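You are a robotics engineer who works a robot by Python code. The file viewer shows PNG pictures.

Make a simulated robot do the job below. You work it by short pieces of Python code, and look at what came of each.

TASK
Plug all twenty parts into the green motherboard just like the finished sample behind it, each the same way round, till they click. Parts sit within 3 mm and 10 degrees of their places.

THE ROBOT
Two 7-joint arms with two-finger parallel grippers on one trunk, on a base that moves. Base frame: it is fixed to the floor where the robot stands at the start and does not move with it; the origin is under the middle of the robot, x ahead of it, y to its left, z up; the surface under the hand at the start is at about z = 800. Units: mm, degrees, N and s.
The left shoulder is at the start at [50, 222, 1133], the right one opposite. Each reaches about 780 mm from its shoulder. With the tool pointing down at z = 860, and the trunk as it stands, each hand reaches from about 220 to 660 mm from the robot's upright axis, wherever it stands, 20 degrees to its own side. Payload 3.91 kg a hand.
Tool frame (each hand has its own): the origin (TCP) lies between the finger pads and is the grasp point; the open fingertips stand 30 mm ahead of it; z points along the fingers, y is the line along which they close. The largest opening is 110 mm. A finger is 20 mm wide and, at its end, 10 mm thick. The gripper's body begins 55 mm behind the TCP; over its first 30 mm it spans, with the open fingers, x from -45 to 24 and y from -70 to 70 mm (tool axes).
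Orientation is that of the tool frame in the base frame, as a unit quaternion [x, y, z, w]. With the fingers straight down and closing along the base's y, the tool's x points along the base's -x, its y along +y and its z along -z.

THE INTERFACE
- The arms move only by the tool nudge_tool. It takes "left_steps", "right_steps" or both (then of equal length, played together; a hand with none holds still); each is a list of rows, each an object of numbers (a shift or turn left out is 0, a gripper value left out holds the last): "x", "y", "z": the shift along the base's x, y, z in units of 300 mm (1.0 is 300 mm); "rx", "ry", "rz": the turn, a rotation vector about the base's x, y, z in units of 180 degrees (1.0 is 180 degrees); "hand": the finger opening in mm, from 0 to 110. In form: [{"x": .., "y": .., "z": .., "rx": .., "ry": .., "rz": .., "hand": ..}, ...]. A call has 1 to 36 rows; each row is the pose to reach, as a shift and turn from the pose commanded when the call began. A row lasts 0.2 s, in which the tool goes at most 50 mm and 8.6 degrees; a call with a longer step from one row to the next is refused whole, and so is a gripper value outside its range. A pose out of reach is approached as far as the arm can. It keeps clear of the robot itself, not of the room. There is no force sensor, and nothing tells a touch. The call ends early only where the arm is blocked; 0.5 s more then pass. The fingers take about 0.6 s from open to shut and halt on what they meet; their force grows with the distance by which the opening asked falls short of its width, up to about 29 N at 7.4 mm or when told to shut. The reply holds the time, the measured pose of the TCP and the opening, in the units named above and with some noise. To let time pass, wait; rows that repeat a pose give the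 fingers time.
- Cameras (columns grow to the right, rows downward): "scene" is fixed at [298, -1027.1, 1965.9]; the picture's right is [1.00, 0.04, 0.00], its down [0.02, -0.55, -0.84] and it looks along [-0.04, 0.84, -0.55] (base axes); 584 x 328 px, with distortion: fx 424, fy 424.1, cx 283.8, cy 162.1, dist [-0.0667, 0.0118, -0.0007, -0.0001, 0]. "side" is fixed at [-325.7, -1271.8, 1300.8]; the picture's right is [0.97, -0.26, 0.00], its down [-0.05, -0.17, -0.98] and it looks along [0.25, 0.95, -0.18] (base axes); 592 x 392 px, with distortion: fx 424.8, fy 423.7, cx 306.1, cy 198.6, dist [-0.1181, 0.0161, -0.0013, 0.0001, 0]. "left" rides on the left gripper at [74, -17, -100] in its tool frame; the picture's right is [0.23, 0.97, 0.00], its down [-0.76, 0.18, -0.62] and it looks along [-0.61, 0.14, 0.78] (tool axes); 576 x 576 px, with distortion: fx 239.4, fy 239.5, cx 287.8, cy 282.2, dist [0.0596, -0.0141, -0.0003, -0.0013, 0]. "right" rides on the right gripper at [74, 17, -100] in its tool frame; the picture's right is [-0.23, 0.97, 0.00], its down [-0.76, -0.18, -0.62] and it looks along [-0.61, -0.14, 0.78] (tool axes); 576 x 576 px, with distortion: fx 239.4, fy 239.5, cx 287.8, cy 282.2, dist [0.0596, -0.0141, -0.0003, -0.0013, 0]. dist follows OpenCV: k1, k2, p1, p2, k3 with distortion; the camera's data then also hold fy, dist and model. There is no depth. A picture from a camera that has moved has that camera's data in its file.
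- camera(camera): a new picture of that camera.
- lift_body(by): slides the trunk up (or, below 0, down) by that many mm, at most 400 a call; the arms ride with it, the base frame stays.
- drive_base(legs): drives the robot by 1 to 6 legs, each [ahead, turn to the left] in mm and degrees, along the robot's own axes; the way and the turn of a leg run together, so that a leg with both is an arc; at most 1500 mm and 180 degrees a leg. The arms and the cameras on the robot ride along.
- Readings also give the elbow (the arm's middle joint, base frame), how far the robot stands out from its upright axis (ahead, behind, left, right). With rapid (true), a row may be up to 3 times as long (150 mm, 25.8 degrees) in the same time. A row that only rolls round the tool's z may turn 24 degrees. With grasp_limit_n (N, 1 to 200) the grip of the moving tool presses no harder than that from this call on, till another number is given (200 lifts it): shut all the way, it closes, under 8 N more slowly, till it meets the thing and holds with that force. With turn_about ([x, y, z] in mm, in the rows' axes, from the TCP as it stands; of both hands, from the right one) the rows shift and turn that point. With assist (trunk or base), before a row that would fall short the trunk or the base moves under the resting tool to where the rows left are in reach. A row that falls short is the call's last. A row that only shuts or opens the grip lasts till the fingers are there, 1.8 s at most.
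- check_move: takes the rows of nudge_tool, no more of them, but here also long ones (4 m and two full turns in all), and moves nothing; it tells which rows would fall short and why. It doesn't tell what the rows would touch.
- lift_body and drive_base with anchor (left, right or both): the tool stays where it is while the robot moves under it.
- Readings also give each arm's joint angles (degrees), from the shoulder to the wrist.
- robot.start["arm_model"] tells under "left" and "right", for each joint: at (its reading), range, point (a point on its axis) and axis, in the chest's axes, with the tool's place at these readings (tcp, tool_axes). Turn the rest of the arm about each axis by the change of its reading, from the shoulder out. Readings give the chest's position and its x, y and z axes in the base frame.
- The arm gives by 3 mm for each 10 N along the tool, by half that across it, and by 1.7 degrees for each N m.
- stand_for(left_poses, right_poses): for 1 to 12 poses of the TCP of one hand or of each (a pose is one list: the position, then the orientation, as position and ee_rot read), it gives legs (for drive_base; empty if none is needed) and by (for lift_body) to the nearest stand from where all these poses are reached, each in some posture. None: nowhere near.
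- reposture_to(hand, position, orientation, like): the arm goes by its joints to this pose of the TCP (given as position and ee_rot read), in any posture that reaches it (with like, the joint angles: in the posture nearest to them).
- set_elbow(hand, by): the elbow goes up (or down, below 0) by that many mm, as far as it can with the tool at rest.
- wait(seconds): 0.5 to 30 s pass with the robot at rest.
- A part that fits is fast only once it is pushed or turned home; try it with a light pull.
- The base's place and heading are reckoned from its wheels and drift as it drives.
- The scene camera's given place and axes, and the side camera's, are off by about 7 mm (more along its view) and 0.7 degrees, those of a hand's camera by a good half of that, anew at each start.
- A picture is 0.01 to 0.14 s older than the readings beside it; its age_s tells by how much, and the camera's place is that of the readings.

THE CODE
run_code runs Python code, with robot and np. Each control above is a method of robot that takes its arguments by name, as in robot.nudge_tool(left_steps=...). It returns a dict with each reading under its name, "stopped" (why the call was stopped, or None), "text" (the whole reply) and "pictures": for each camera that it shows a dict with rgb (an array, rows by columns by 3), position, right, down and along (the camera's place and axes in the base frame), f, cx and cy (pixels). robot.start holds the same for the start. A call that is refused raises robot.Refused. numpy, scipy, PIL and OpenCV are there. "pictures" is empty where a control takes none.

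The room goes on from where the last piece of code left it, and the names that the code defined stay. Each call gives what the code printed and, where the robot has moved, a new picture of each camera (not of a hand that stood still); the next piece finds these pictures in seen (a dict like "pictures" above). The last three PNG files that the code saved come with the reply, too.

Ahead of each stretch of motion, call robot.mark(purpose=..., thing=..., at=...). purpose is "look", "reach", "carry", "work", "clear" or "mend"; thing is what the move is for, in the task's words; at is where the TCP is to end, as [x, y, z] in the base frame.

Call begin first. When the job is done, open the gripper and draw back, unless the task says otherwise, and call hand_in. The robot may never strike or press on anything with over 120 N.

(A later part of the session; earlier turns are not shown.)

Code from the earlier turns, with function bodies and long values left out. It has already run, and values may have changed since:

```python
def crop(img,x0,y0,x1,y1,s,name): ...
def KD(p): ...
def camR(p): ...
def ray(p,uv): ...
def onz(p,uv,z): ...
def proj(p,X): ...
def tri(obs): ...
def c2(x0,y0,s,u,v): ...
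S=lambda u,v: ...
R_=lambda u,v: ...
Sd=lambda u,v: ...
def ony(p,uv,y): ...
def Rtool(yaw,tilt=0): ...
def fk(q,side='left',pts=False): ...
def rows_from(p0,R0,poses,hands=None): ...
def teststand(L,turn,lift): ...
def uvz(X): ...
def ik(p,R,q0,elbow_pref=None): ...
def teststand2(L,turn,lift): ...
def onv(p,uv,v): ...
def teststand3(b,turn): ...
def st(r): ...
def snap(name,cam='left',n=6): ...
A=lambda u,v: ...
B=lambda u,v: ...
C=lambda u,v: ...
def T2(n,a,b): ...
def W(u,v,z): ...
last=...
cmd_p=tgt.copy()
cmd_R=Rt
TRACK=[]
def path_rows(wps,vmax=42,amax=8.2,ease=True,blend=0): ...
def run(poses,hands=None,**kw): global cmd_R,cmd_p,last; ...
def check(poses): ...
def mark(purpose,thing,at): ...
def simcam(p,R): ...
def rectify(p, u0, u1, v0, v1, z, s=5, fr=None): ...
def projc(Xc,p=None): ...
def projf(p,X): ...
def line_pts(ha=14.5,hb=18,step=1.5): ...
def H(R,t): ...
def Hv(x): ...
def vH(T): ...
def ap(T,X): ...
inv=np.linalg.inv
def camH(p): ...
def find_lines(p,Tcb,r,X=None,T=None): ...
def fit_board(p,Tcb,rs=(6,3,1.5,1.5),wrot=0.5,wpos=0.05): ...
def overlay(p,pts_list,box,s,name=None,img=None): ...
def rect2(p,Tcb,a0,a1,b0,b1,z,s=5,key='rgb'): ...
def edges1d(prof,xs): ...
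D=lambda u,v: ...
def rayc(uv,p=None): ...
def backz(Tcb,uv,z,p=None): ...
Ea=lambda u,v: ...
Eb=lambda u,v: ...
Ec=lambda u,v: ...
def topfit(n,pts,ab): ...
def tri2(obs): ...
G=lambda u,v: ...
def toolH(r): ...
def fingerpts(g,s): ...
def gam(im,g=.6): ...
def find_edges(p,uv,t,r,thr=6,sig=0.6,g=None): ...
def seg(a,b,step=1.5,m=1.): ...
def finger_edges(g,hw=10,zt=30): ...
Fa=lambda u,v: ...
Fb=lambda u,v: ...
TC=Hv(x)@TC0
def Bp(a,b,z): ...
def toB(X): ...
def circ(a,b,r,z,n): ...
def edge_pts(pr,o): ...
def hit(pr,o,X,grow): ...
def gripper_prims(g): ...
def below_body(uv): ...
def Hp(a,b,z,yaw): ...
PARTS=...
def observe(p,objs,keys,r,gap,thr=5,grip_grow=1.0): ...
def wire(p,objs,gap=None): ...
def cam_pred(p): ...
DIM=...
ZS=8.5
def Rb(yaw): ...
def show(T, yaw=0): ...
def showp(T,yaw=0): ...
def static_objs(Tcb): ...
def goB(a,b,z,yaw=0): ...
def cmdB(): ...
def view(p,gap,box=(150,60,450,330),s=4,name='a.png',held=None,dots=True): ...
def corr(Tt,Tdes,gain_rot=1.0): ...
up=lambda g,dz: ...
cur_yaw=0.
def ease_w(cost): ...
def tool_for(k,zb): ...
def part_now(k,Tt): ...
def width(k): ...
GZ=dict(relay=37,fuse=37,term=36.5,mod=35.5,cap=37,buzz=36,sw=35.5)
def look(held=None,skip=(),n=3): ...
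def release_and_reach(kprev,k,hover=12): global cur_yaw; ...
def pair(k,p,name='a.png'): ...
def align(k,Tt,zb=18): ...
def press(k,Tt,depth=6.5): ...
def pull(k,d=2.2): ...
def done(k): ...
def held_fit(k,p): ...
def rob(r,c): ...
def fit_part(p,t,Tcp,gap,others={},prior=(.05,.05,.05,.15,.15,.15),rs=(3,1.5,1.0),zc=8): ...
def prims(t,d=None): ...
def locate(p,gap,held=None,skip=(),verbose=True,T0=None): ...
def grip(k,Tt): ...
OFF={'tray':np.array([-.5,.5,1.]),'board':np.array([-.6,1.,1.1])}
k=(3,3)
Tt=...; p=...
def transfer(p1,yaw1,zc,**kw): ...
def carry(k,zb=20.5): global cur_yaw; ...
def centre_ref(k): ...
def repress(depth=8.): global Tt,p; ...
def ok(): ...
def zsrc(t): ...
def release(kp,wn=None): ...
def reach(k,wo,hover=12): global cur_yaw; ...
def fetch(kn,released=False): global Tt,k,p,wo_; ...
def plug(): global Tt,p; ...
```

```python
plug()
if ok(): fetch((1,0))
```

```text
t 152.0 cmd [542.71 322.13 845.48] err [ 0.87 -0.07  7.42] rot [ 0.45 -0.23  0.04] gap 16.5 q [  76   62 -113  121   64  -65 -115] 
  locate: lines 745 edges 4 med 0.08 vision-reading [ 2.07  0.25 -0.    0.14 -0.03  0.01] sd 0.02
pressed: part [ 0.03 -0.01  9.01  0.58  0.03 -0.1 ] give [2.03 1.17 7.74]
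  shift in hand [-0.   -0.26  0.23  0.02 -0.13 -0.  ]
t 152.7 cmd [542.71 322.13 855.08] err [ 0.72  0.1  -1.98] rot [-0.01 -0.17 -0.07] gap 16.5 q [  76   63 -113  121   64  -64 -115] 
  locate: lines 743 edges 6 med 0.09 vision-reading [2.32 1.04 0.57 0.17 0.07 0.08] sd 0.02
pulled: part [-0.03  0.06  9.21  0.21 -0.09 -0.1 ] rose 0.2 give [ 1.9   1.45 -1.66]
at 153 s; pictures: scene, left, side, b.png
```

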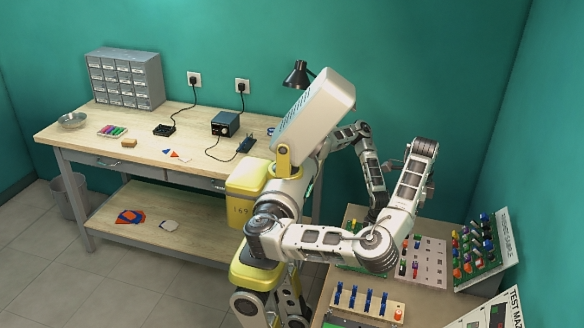

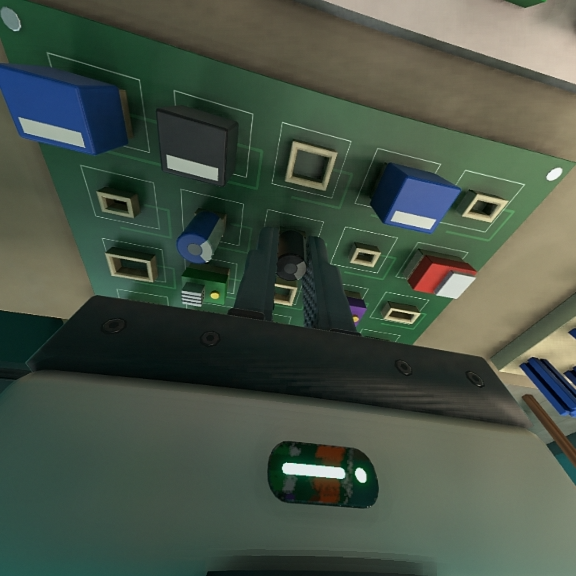

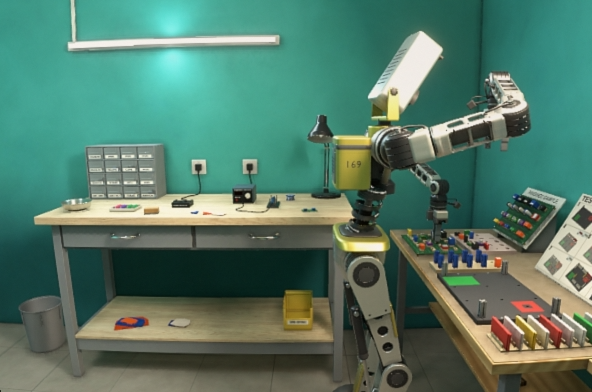

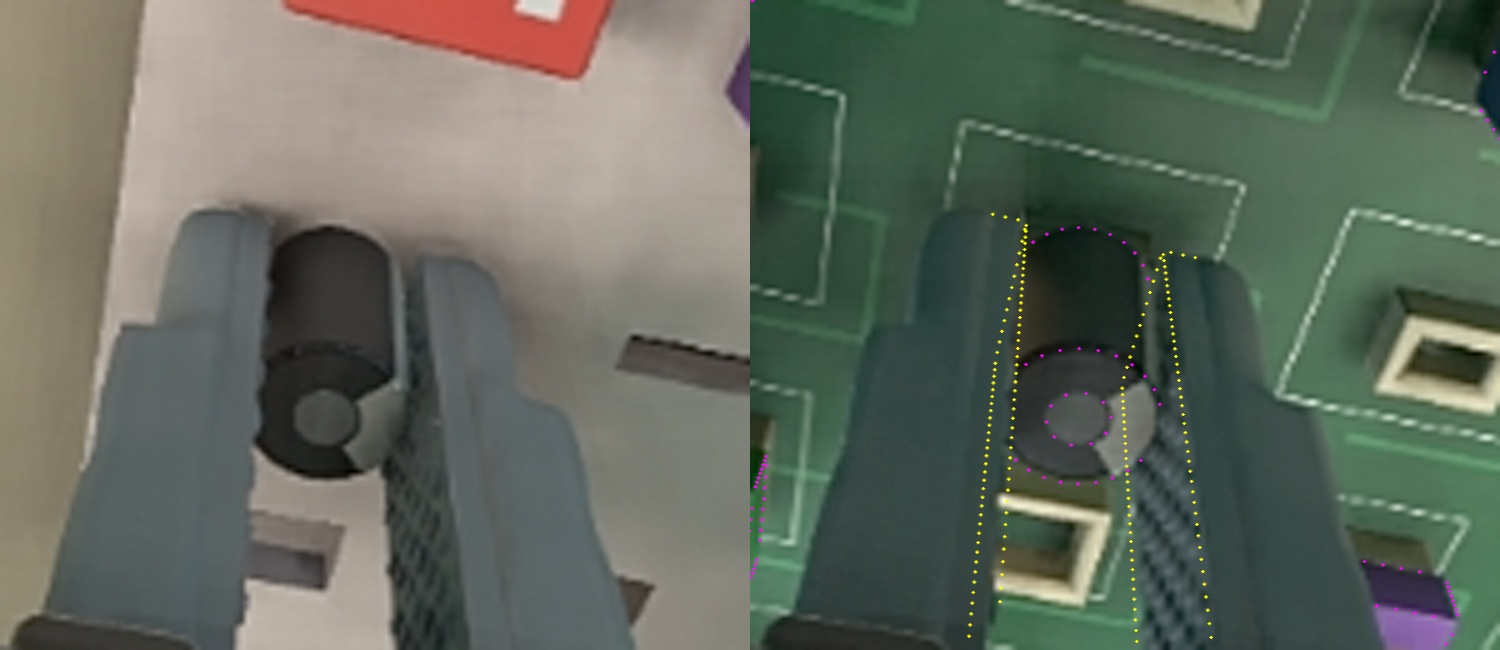

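```python
def ok(): v=PARTS[k];return v.get('zf',99)<9.5 and v.get('rose',9)<.5
def plug():
    global p,Tt
    pn=part_now(k,Tt)
    if np.abs(pn[:2]).max()>1.3: p,Tt=align(k,Tt)
    p,Tt=press(k,Tt,7.);pair(k,p,'b.png')
    if PARTS[k]['zp']<9.4: p,Tt=pull(k,2.6)
fetch((1,0))
```

```text
t 153.5 cmd [542.71 322.13 855.08] err [-0.58 -0.44 -0.28] rot [ 0.02  0.06 -0.07] gap 27.6 q [  76   63 -112  121   65  -65 -116] 
  locate: lines 738 edges 0 med 0.08 vision-reading [ 2.46 -0.13  0.17  0.14  0.04  0.09] sd 0.02
  sprang up 2.18
==== (1, 0) red fuse -> (0, 3)
t 159.8 cmd [710.38 221.25 858.6 ] err [-0.35 -0.44  0.5 ] rot [ 0.13  0.1  -0.01] gap 40.3 q [ 70  31 -92  80  75 -75  50] 
  locate: lines 38 edges 511 med 0.12 vision-reading [-0.04  0.75  0.03 -0.19  0.03  0.1 ] sd 0.07
tool [188.2  -99.59  48.85  -0.08   0.11  -0.51] want [187.78 -99.88] offset [-0.37  1.29  0.95]
t 161.1 cmd [709.95 220.96 846.75] err [-0.04  0.33  0.35] rot [ 0.08  0.23 -0.07] gap 28.1 q [ 68  30 -93  79  74 -74  50] 
  locate: lines 22 edges 388 med 0.12 vision-reading [-0.05  0.77 -0.19 -0.17  0.07  0.13] sd 0.08
tool [188.23 -99.47  37.27  -0.04   0.13  -0.06] want [187.78 -99.88] gap 28.1 width 28.4 part in tool [ 0.38 -0.38 33.53]
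  held fit [ 0.01 -0.45  0.59 -0.01  0.48  0.02] 38
t 164.4 cmd [457.94 372.81 863.73] err [-0.89 -0.52 -0.83] rot [ 0.13  0.1  -0.11] gap 28.1 q [  58   83 -101  135   54  -64   60] 
  locate: lines 461 edges 0 med 0.08 vision-reading [-0.69  0.48 -0.27 -0.18  0.    0.11] sd 0.06
tool [-66.26  48.4   53.59  -0.05   0.14  -0.08] offset [-1.21 -0.3   0.56] part [-0.72 -1.43 20.06 -0.05  0.01 -0.08]
  shift in hand [-0.    0.4   0.09  0.02 -0.21 -0.02]
at 164 s; pictures: scene, left, side, a.png
```

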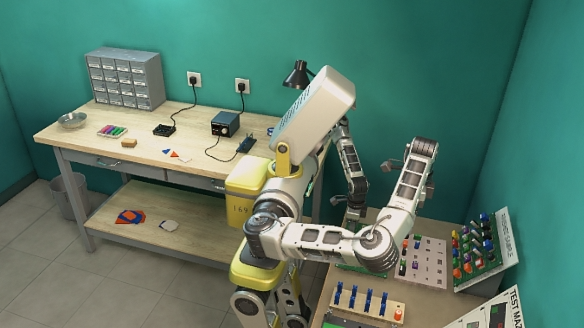

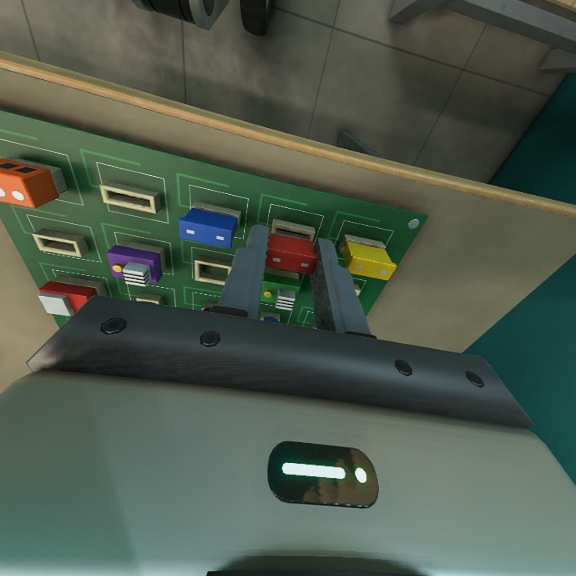

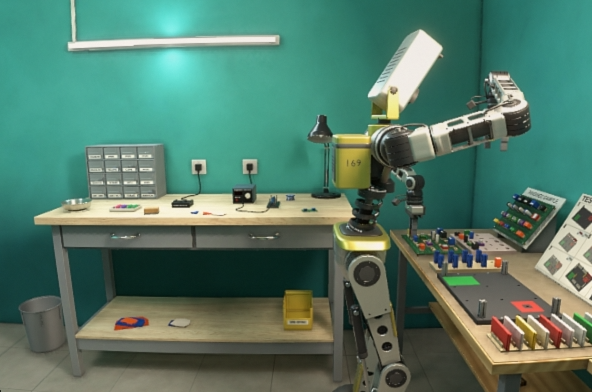

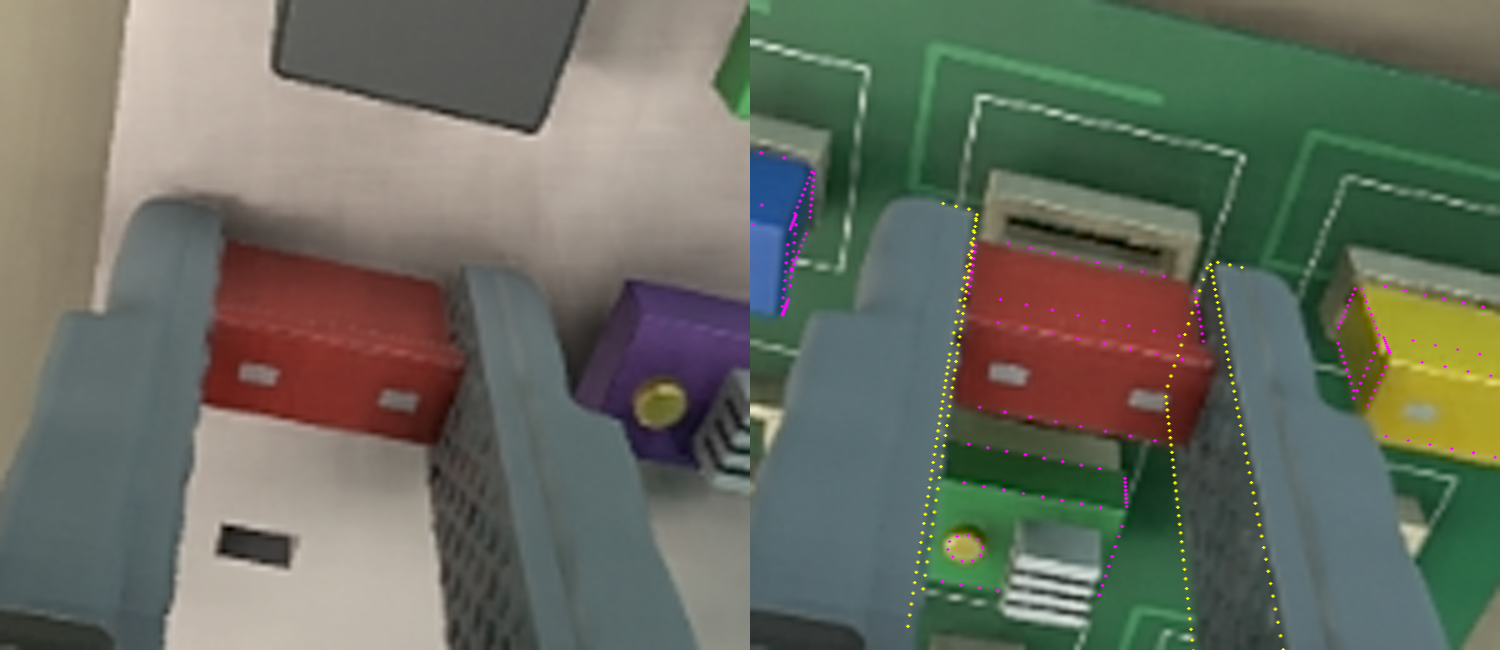

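```python
plug()
if ok(): fetch((1,1))
```

```text
t 164.9 cmd [458.66 374.2  861.67] err [ 0.16 -0.   -1.37] rot [ 0.09  0.13 -0.19] gap 28.1 q [  58   83 -101  134   54  -63   59] 
  locate: lines 457 edges 0 med 0.09 vision-reading [-0.67  0.81  0.62 -0.08  0.03  0.11] sd 0.06
offset [-0.76  0.41  0.78] part [ 0.42  0.69 18.22 -0.04  0.04 -0.1 ]
t 166.2 cmd [458.21 373.5  844.95] err [-0.86  0.01  6.05] rot [0.27 0.03 0.18] gap 28.1 q [  56   82 -102  133   52  -62   61] 
  locate: lines 416 edges 0 med 0.09 vision-reading [-0.91 -0.45  0.3  -0.09  0.11 -0.03] sd 0.06
pressed: part [-0.29  0.1   8.4   0.32 -0.11  0.35] give [-1.12  0.33  7.68]
  shift in hand [-0.   -0.1  -0.05  0.02  0.57 -0.02]
t 166.8 cmd [458.21 373.5  854.55] err [-0.88  0.11 -3.25] rot [0.15 0.05 0.18] gap 28.1 q [  56   82 -102  133   53  -62   60] 
  locate: lines 419 edges 0 med 0.09 vision-reading [-0.79  0.43 -0.79 -0.15  0.1   0.08] sd 0.06
pulled: part [-0.3   0.12  8.63  0.08 -0.01  0.37] rose 0.23 give [-1.07  0.49 -1.69]
t 167.6 cmd [458.21 373.5  854.55] err [ 1.52 -0.4   0.45] rot [ 0.03 -0.05  0.18] gap 39.9 q [  56   82 -101  133   53  -63   60] 
  locate: lines 476 edges 0 med 0.08 vision-reading [-0.59  0.54  0.2  -0.11  0.06  0.08] sd 0.06
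  sprang up 3.28
==== (1, 1) purple module -> (1, 4)
t 170.5 cmd [710.74 271.12 857.1 ] err [1.31 0.2  0.7 ] rot [ 0.03  0.23 -0.22] gap 39.9 q [ 70  37 -93  81  76 -73  46] 
  locate: lines 35 edges 669 med 0.1 vision-reading [-0.76  1.19 -0.87 -0.16  0.06  0.19] sd 0.05
tool [189.2  -49.77  48.05  -0.08   0.14  -0.04] want [187.74 -50.  ] offset [0.66 1.23 1.65]
t 171.8 cmd [709.28 270.91 844.55] err [ 0.45 -0.6  -0.05] rot [ 0.04 -0.08 -0.15] gap 26.7 q [ 69  37 -93  81  75 -72  46] 
  locate: lines 24 edges 574 med 0.11 vision-reading [ 0.12  1.15 -0.11 -0.15 -0.01  0.14] sd 0.05
tool [186.58 -50.53  35.36   0.02  -0.33  -0.06] want [187.74 -50.  ] gap 26.7 width 27.9 part in tool [-0.98  0.53 31.63]
  held fit [-0.    0.35  0.32 -0.    0.68  0.01] 30
t 174.7 cmd [500.71 422.47 861.82] err [ 0.65 -0.3   0.38] rot [ 0.13  0.1  -0.11] gap 26.7 q [ 61  85 -98 124  66 -62  44] 
  locate: lines 590 edges 0 med 0.09 vision-reading [-1.3  -0.34  0.66 -0.08  0.13  0.07] sd 0.05
tool [-21.96  99.63  52.55  -0.04   0.07  -0.08] offset [0.7  0.93 1.43] part [ 0.98 -0.19 20.93 -0.04  0.4  -0.08]
  shift in hand [-0.    0.09 -0.04 -0.   -0.03  0.  ]
at 175 s; pictures: scene, left, side, b.png, a.png
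```

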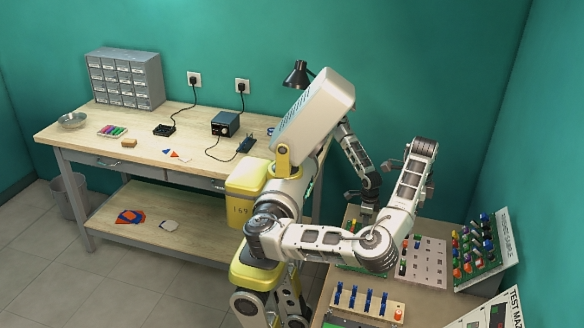

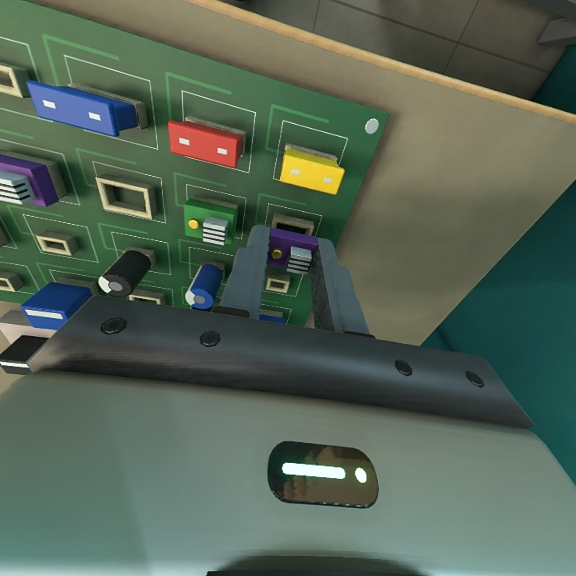

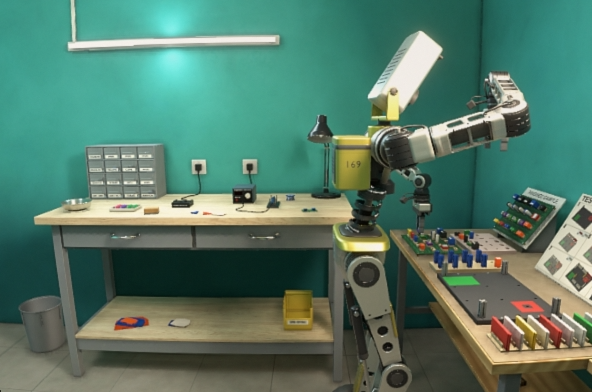

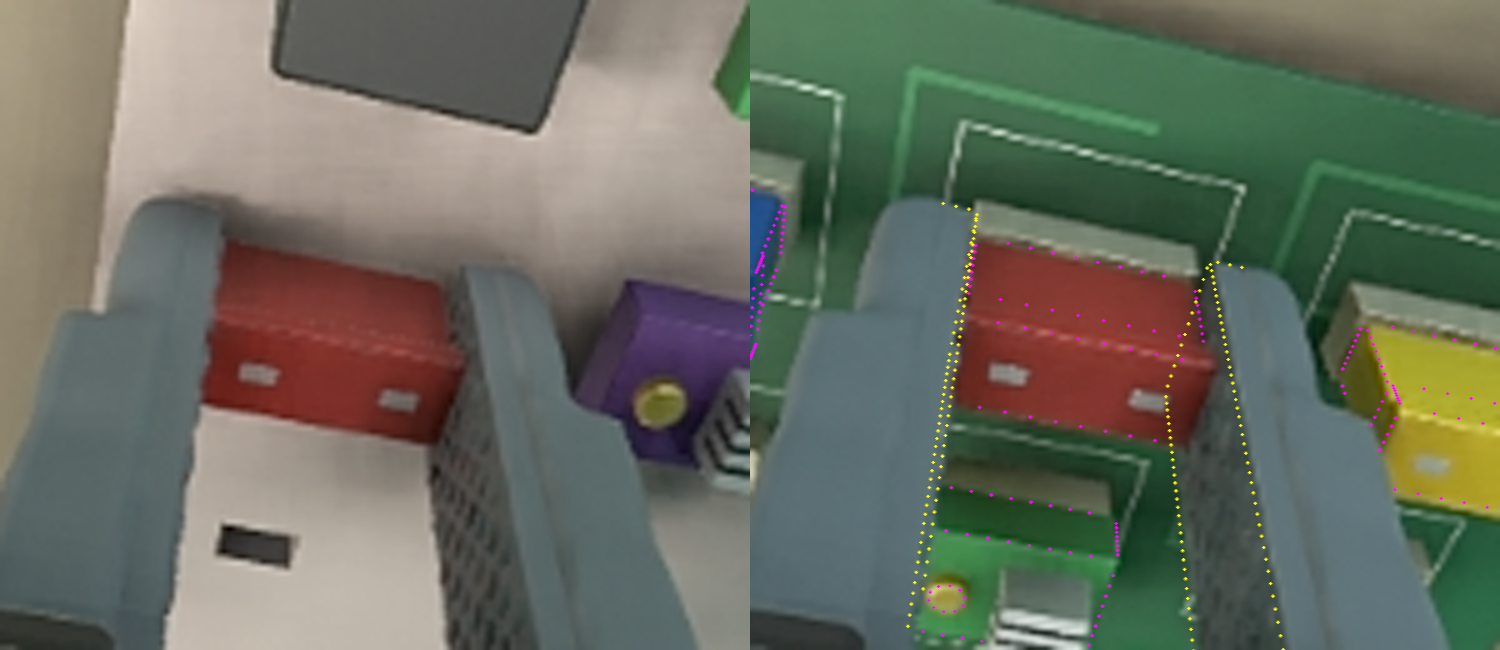

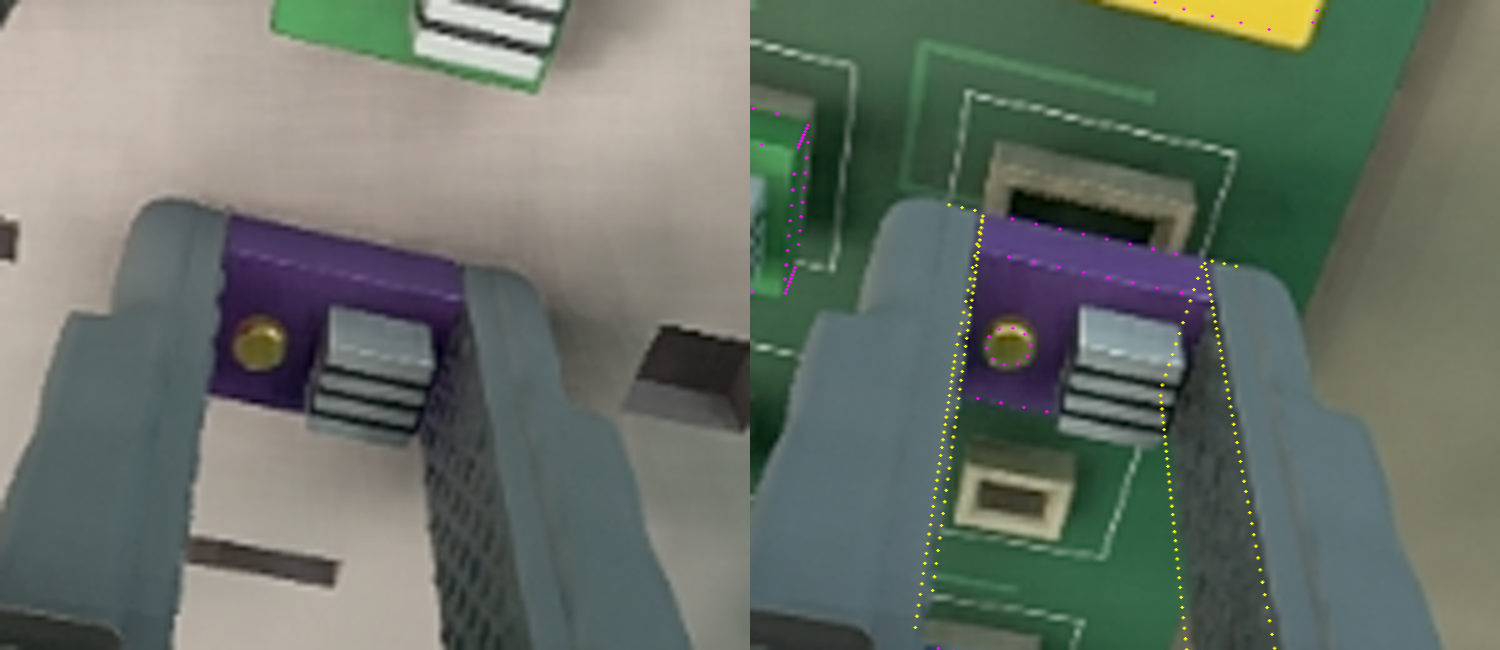

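```python
plug()
if ok(): fetch((1,4))
```

```text
t 176.2 cmd [499.51 422.65 842.39] err [0.59 0.03 7.61] rot [ 0.23 -0.09 -0.19] gap 26.7 q [ 60  84 -99 122  63 -60  45] 
  locate: lines 542 edges 0 med 0.08 vision-reading [-1.6  -0.12 -0.2  -0.08  0.06 -0.02] sd 0.05
pressed: part [-0.32 -0.07  8.63  0.13 -0.06 -0.09] give [0.35 0.79 8.57]
  shift in hand [-0.   -0.61  0.23 -0.   -0.03  0.01]
t 176.8 cmd [499.51 422.65 851.99] err [ 0.66  0.15 -1.99] rot [ 0.02  0.06 -0.3 ] gap 26.7 q [ 60  84 -99 123  64 -60  45] 
  locate: lines 544 edges 0 med 0.09 vision-reading [-1.35  0.02 -0.34 -0.11  0.08  0.06] sd 0.05
pulled: part [-0.32 -0.06  8.65  0.02  0.05 -0.15] rose 0.02 give [ 0.41  0.87 -1.01]
t 177.4 cmd [499.51 422.65 851.99] err [ 0.29  1.6  -0.29] rot [0.02 0.06 0.28] gap 37.9 q [ 60  85 -99 123  64 -60  45] 
  locate: lines 554 edges 0 med 0.08 vision-reading [-1.61  0.59 -0.6  -0.13  0.08  0.  ] sd 0.05
  sprang up 2.1
==== (1, 4) green fuse -> (0, 1)
t 180.1 cmd [711.82 420.75 858.6 ] err [2.74 0.99 0.2 ] rot [ 0.    0.   -0.11] gap 22.9 q [ 69  52 -91  75  82 -70  24] 
  locate: lines 0 edges 500 med 0.11 vision-reading [-1.48  0.12  0.11 -0.19  0.13  0.1 ] sd 0.08
tool [189.71 100.    49.45  -0.2    0.01   0.  ] want [187.65  99.64] offset [1.26 1.37 1.55]
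t 181.4 cmd [709.76 420.4  846.15] err [ 0.4  -0.    0.05] rot [-0.19  0.06 -0.11] gap 10.9 q [ 67  52 -91  74  81 -68  24] 
  locate: lines 0 edges 371 med 0.12 vision-reading [-1.34 -0.39  0.28 -0.15  0.06  0.09] sd 0.08
tool [185.92  98.91  36.58  -0.12  -0.01   0.03] want [187.65  99.64] gap 10.9 width 11.2 part in tool [-1.72  0.8  32.84]
  held fit [-0.16 -0.01  0.89  2.29  0.01  0.01] 62
t 185.3 cmd [456.01 274.35 863.84] err [-0.95  0.96 -0.74] rot [ 0.11  0.23 -0.  ] gap 10.9 q [  64   62 -108  138   50  -74   -6] 
  locate: lines 646 edges 0 med 0.07 vision-reading [ 0.82  2.2  -0.64 -0.15  0.22  0.1 ] sd 0.07
tool [-66.48 -46.71  53.51   0.05   0.2    0.08] offset [-0.28  3.06  0.37] part [-0.39  1.59 20.67  0.06  0.2   0.08]
  shift in hand [-0.08  0.   -0.14 -0.23 -0.03  0.  ]
at 185 s; pictures: scene, left, side, b.png, a.png
```

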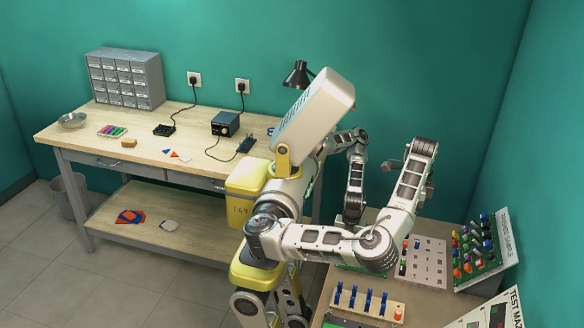

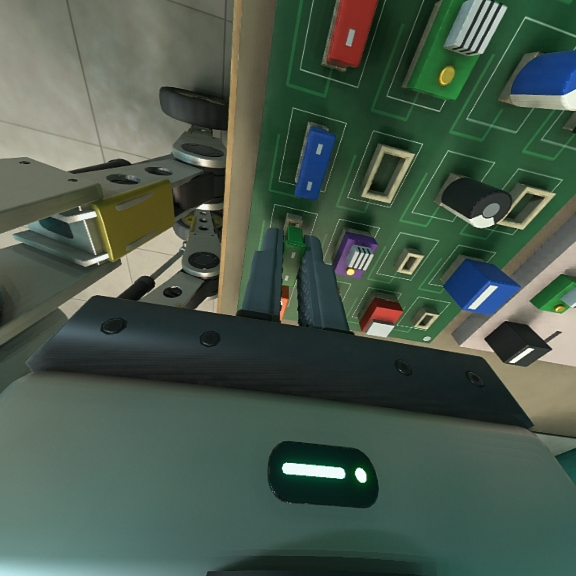

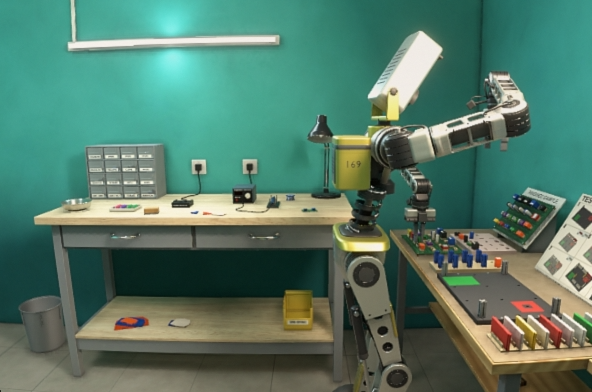

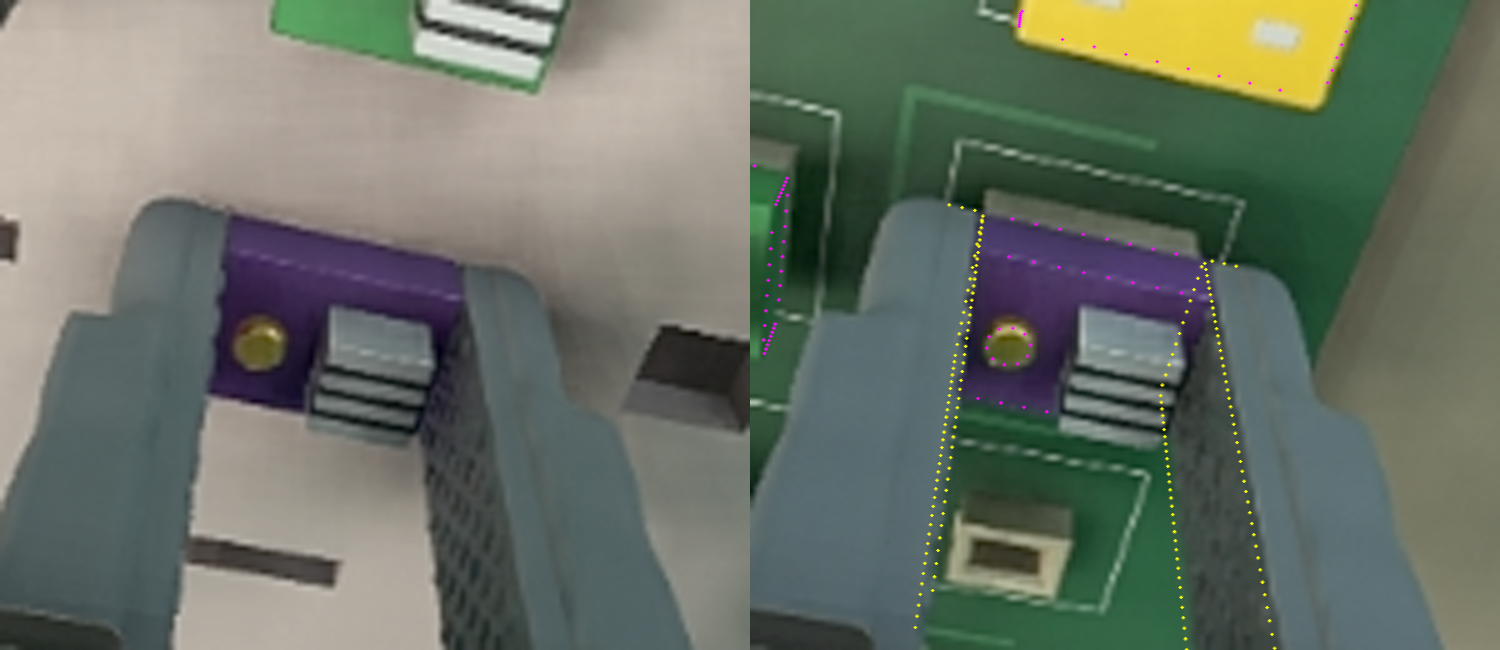

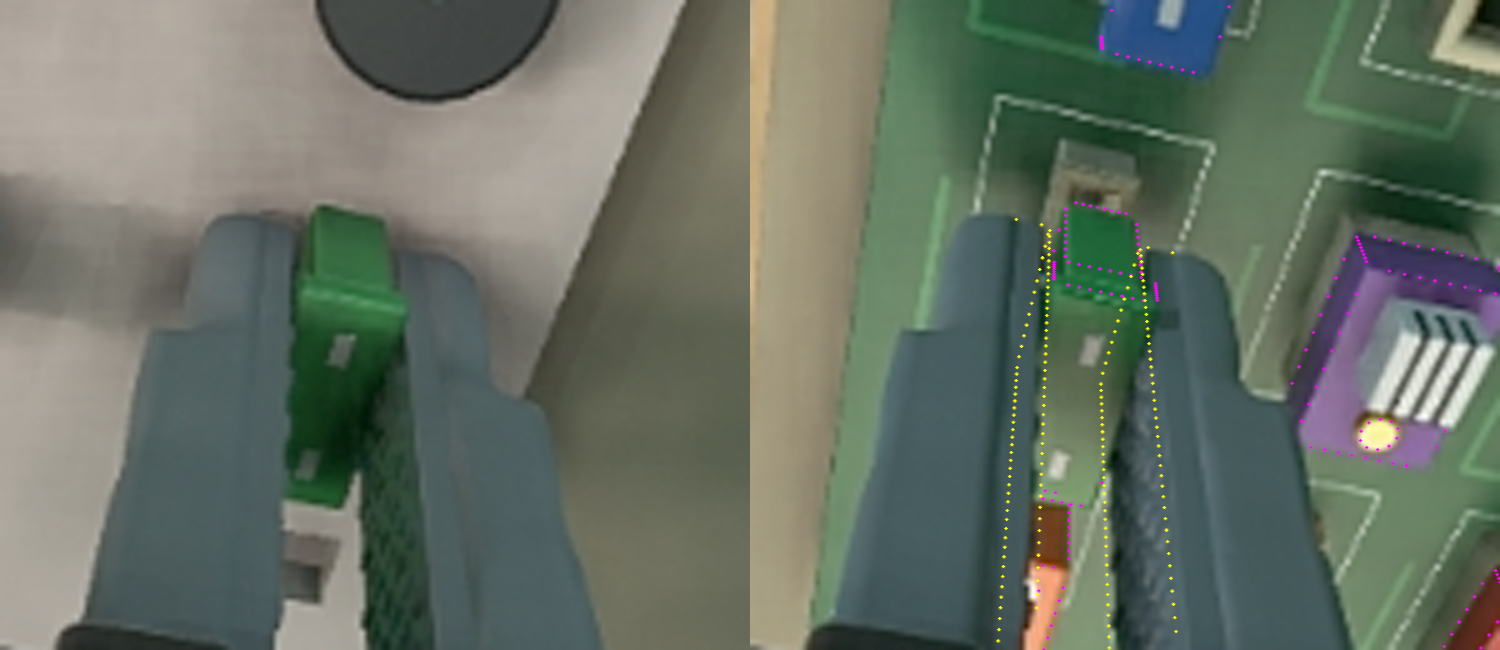

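```python
plug()
if ok():
    wo_=release(k,DIM['term']['ha']*2+12)
```

```text
t 185.8 cmd [456.28 272.79 861.17] err [-0.45  0.76 -1.27] rot [0.29 0.32 0.08] gap 10.9 q [  64   61 -108  138   50  -74   -6] 
  locate: lines 638 edges 0 med 0.07 vision-reading [ 0.98  1.67  0.2  -0.02  0.14  0.03] sd 0.07
offset [0.26 2.76 1.  ] part [ 0.43 -0.25 18.63  0.09  0.18  0.11]
t 187.3 cmd [455.75 273.1  844.04] err [-0.74  0.85  6.56] rot [-0.07 -0.2   0.03] gap 10.9 q [  62   61 -109  137   47  -72   -6] 
  locate: lines 570 edges 0 med 0.06 vision-reading [ 1.13  1.86  0.57 -0.04  0.07  0.04] sd 0.06
pressed: part [-0.02 -0.09  8.51 -0.3  -0.61  0.05] give [-0.12  2.83  8.  ]
  shift in hand [-0.36  0.    0.31 -0.86 -0.02 -0.02]
t 187.9 cmd [455.75 273.1  853.64] err [-0.62  0.78 -2.74] rot [ 0.02 -0.13  0.19] gap 10.9 q [  62   61 -109  137   47  -72   -6] 
  locate: lines 581 edges 0 med 0.06 vision-reading [ 0.47  0.65 -1.01 -0.03  0.19  0.08] sd 0.06
pulled: part [-0.02 -0.08  8.76 -0.2  -0.35  0.14] rose 0.25 give [ 0.03  2.79 -1.35]
t 188.6 cmd [455.75 273.1  853.64] err [0.47 0.14 1.26] rot [ 0.02 -0.13 -0.22] gap 20.8 q [  63   61 -109  137   48  -73   -6] 
  locate: lines 585 edges 0 med 0.07 vision-reading [ 0.83  2.18  0.57 -0.03  0.17  0.1 ] sd 0.07
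  sprang up 3.41
at 189 s; pictures: scene, left, side, b.png
```

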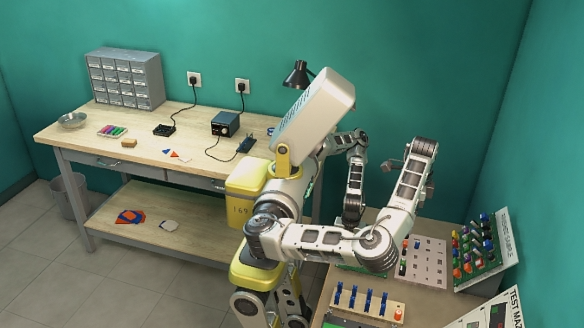

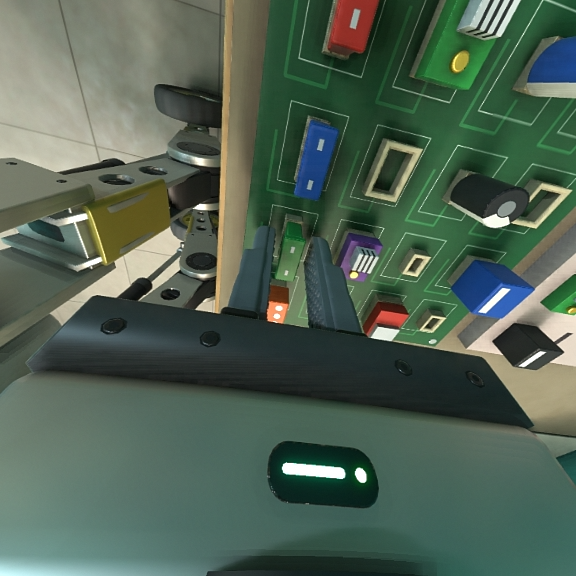

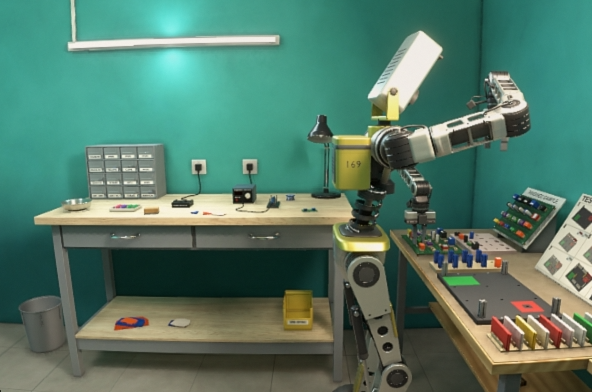

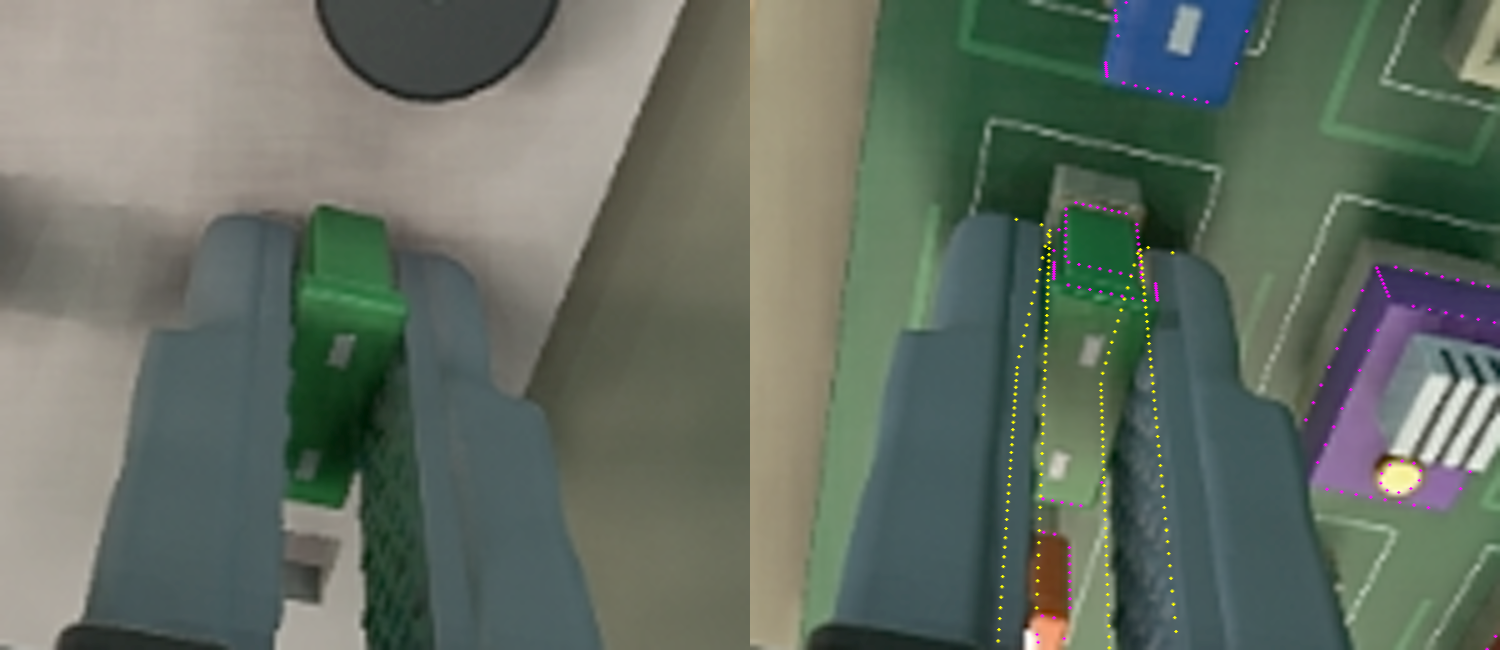

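```python
Tt=PARTS[k]['rp']['Tbt'];print(show(Tt,-90))
g=corr(Tt,H(Rb(-90),[-66,-100,42]))
mark('reach','orange terminal block',g[0])
ps=[(cmd_p+(g[0]-cmd_p)*s,g[1]) for s in(.2,.6,.92,1)]
print(check(ps))
run(ps,hands=[28]*4)
p,Tt=look();print(show(Tt,-90))
view(p,p['gap'],box=(220,180,380,320),s=6);
```

```text
[-65.93 -49.47  45.    -0.17  -0.37  -0.38]
every row is in reach
t 189.8 cmd [455.28 222.57 850.64] err [-0.8   1.88 -1.74] rot [-0.34  0.06 -0.1 ] gap 27.9 q [  61   49 -108  134   48  -77    3] 
  locate: lines 497 edges 0 med 0.06 vision-reading [ 0.77  3.12 -0.2  -0.09  0.12  0.07] sd 0.07
[-66.71 -96.97  39.88  -0.3    0.09   0.13]
at 190 s; pictures: scene, left, side, a.png
```

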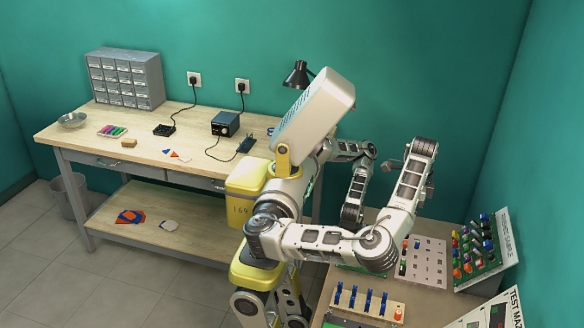

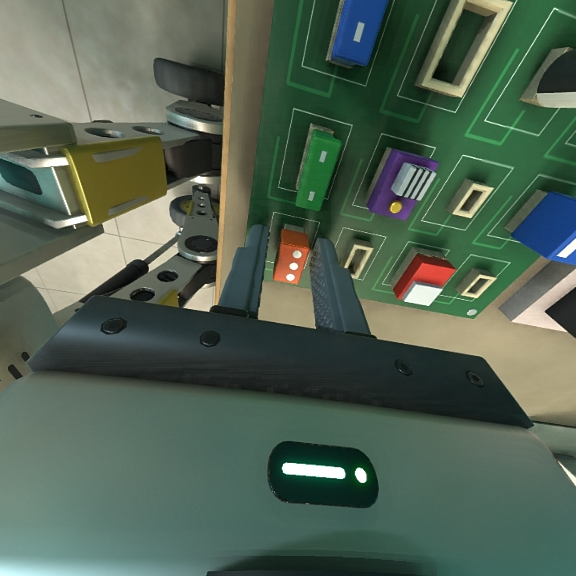

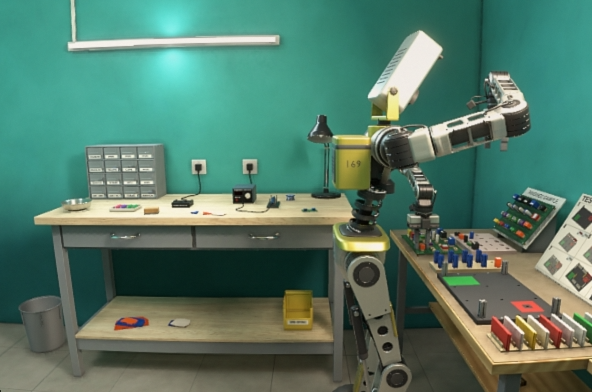

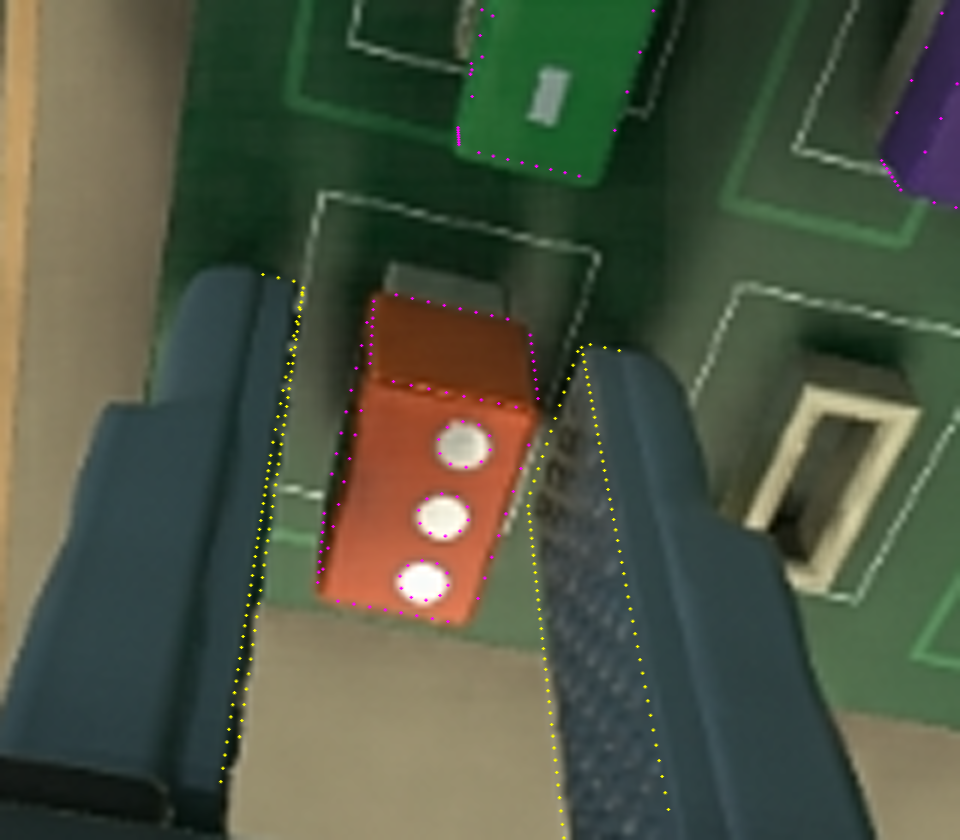

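```python
k=(2,2);v=PARTS[k]
g=corr(Tt,H(Rb(-90),[-66.2,-98.7,41]))
run([g,g],hands=[28,0])
p,Tt=look();print(show(Tt,-90),p['gap']);z0=Tt[2,3]
v['Ttp']=inv(Tt)@Hp(*v['x']);v['where']='hand';v['zp']=ZS;v['g']=g;v['gp2']=p
mark('work',v['name'],g[0]+[0,0,2.8])
run([up(g,2.8)])
p,Tt=look(held=k);print(show(Tt,-90),'rose',Tt[2,3]-z0);v['rose']=Tt[2,3]-z0;v['zf']=ZS+v['rose']
```

```text
t 190.5 cmd [455.77 220.83 851.75] err [-0.53  2.26 -1.45] rot [-0.03  0.24 -0.22] gap 14.8 q [  62   48 -108  134   48  -78    3] 
  locate: lines 500 edges 0 med 0.06 vision-reading [ 0.63  1.3  -0.16 -0.04  0.23  0.14] sd 0.07
[-66.25 -99.19  41.     0.09   0.15  -0.  ] 14.8
t 191.1 cmd [455.77 220.83 854.55] err [ 0.44  2.1  -0.25] rot [-0.01  0.4  -0.06] gap 14.8 q [  62   49 -107  135   49  -78    3] 
  locate: lines 519 edges 0 med 0.06 vision-reading [ 1.67  1.44  0.9  -0.05  0.2  -0.05] sd 0.07
[-66.19 -99.34  44.29   0.1    0.21   0.12] rose 3.2884749366481287
at 191 s; pictures: scene, left, side
```

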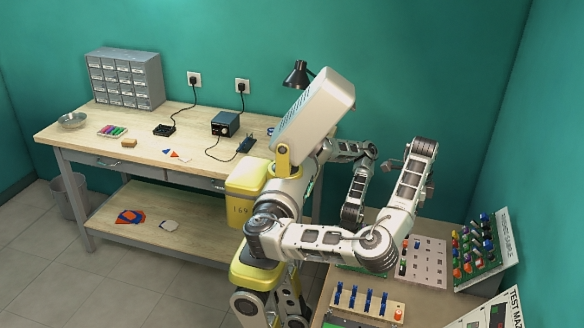

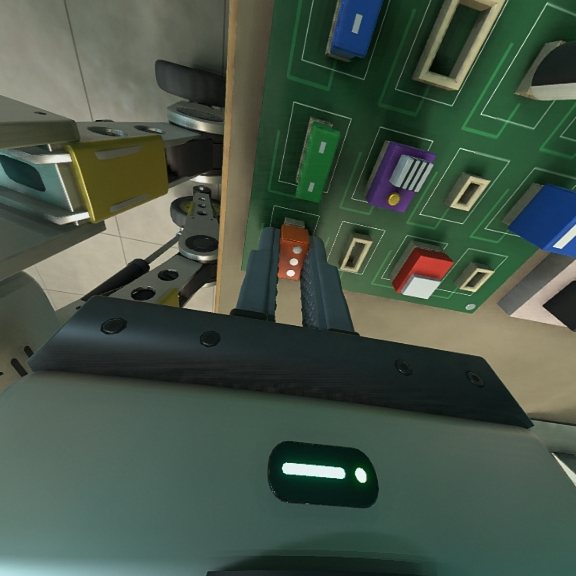

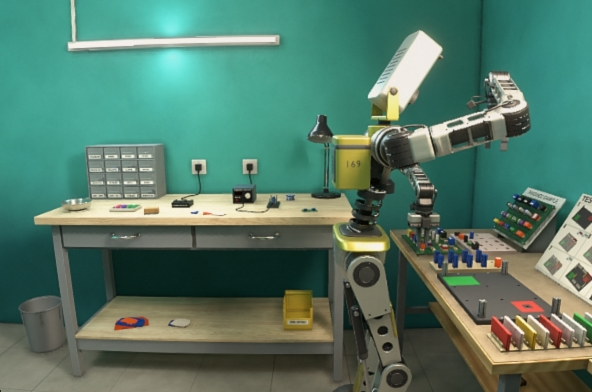

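```python
_width=width
def width(k): return PARTS[k].get('w') or _width(k)
def held_fit(k,p):
    v=PARTS[k];rot90=abs(v['Ttp'][1,0])>.7
    pri=(.3,8,.02,.4,3,3) if rot90 else (8,.3,.02,3,.4,3)
    Tcp,info=fit_part(p,v['t'],inv(TC)@v['Ttp'],p['gap'],prior=pri)
    if info is None: print('  held fit failed');return None
    v['lastN']=info['N'];return info['x']
v['w']=15.8;v['gp']=v['gp2'];v['ref']=held_fit(k,v['gp']);print(v['ref'],held_fit(k,p))
def repress(depth=8.):
    global p,Tt
    v=PARTS[k];g=v['g'];mark('mend',v['name'],g[0])
    run([up(g,7),up(g,12)])
    p,Tt=look(held=k);print('clear: part',part_now(k,Tt))
    p,Tt=press(k,Tt,depth);pair(k,p,'b.png')
    if v['zp']<9.4: p,Tt=pull(k,3.0)
def plug():
    global p,Tt
    pn=part_now(k,Tt)
    if np.abs(pn[:2]).max()>1.3: p,Tt=align(k,Tt)
    p,Tt=press(k,Tt,7.);pair(k,p,'b.png')
    if PARTS[k]['zp']<9.4: p,Tt=pull(k,3.0)
repress()
if ok(): wo_=release(k,width((1,3))+12)
```

```text
[-0.18  0.    0.29  0.88  0.04  0.06] [-0.13  0.    0.19  1.    0.03  0.06]
t 191.9 cmd [455.77 220.83 863.75] err [-0.27  0.88 -0.75] rot [-0.01  0.4  -0.06] gap 14.8 q [  63   49 -107  136   50  -79    3] 
  locate: lines 574 edges 0 med 0.07 vision-reading [ 0.87  1.81  0.79 -0.08  0.09  0.01] sd 0.08
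clear: part [ 0.24 -0.62 21.35  0.05  0.1   0.12]
t 193.3 cmd [455.48 221.49 842.9 ] err [0.67 1.32 6.4 ] rot [ 0.16 -0.03  0.06] gap 14.8 q [  61   48 -107  134   48  -78    3] 
  locate: lines 509 edges 0 med 0.06 vision-reading [ 0.41  2.46  0.1  -0.09  0.22  0.09] sd 0.07
pressed: part [ 0.   -0.01  8.49  0.21 -0.2   0.05] give [-0.04  3.32  8.8 ]
  shift in hand [-0.02 -0.    0.01 -0.12  0.01  0.  ]
t 193.9 cmd [455.48 221.49 853.9 ] err [ 0.76  1.35 -4.6 ] rot [ 0.16 -0.03  0.22] gap 14.8 q [  61   48 -107  134   48  -78    3] 
  locate: lines 508 edges 0 med 0.06 vision-reading [ 0.42  2.45  0.11 -0.08  0.23  0.08] sd 0.07
pulled: part [-0.01  0.01  8.49  0.19 -0.1   0.05] rose 0.0 give [ 0.01  3.34 -2.2 ]
t 194.6 cmd [455.48 221.49 853.9 ] err [ 0.05 -0.7   0.2 ] rot [ 0.02  0.16 -0.1 ] gap 25.9 q [  61   48 -107  135   48  -79    3] 
  locate: lines 509 edges 0 med 0.07 vision-reading [ 0.91  1.94 -0.64 -0.08  0.15  0.03] sd 0.07
  sprang up 2.72
at 195 s; pictures: scene, left, side, b.png
```

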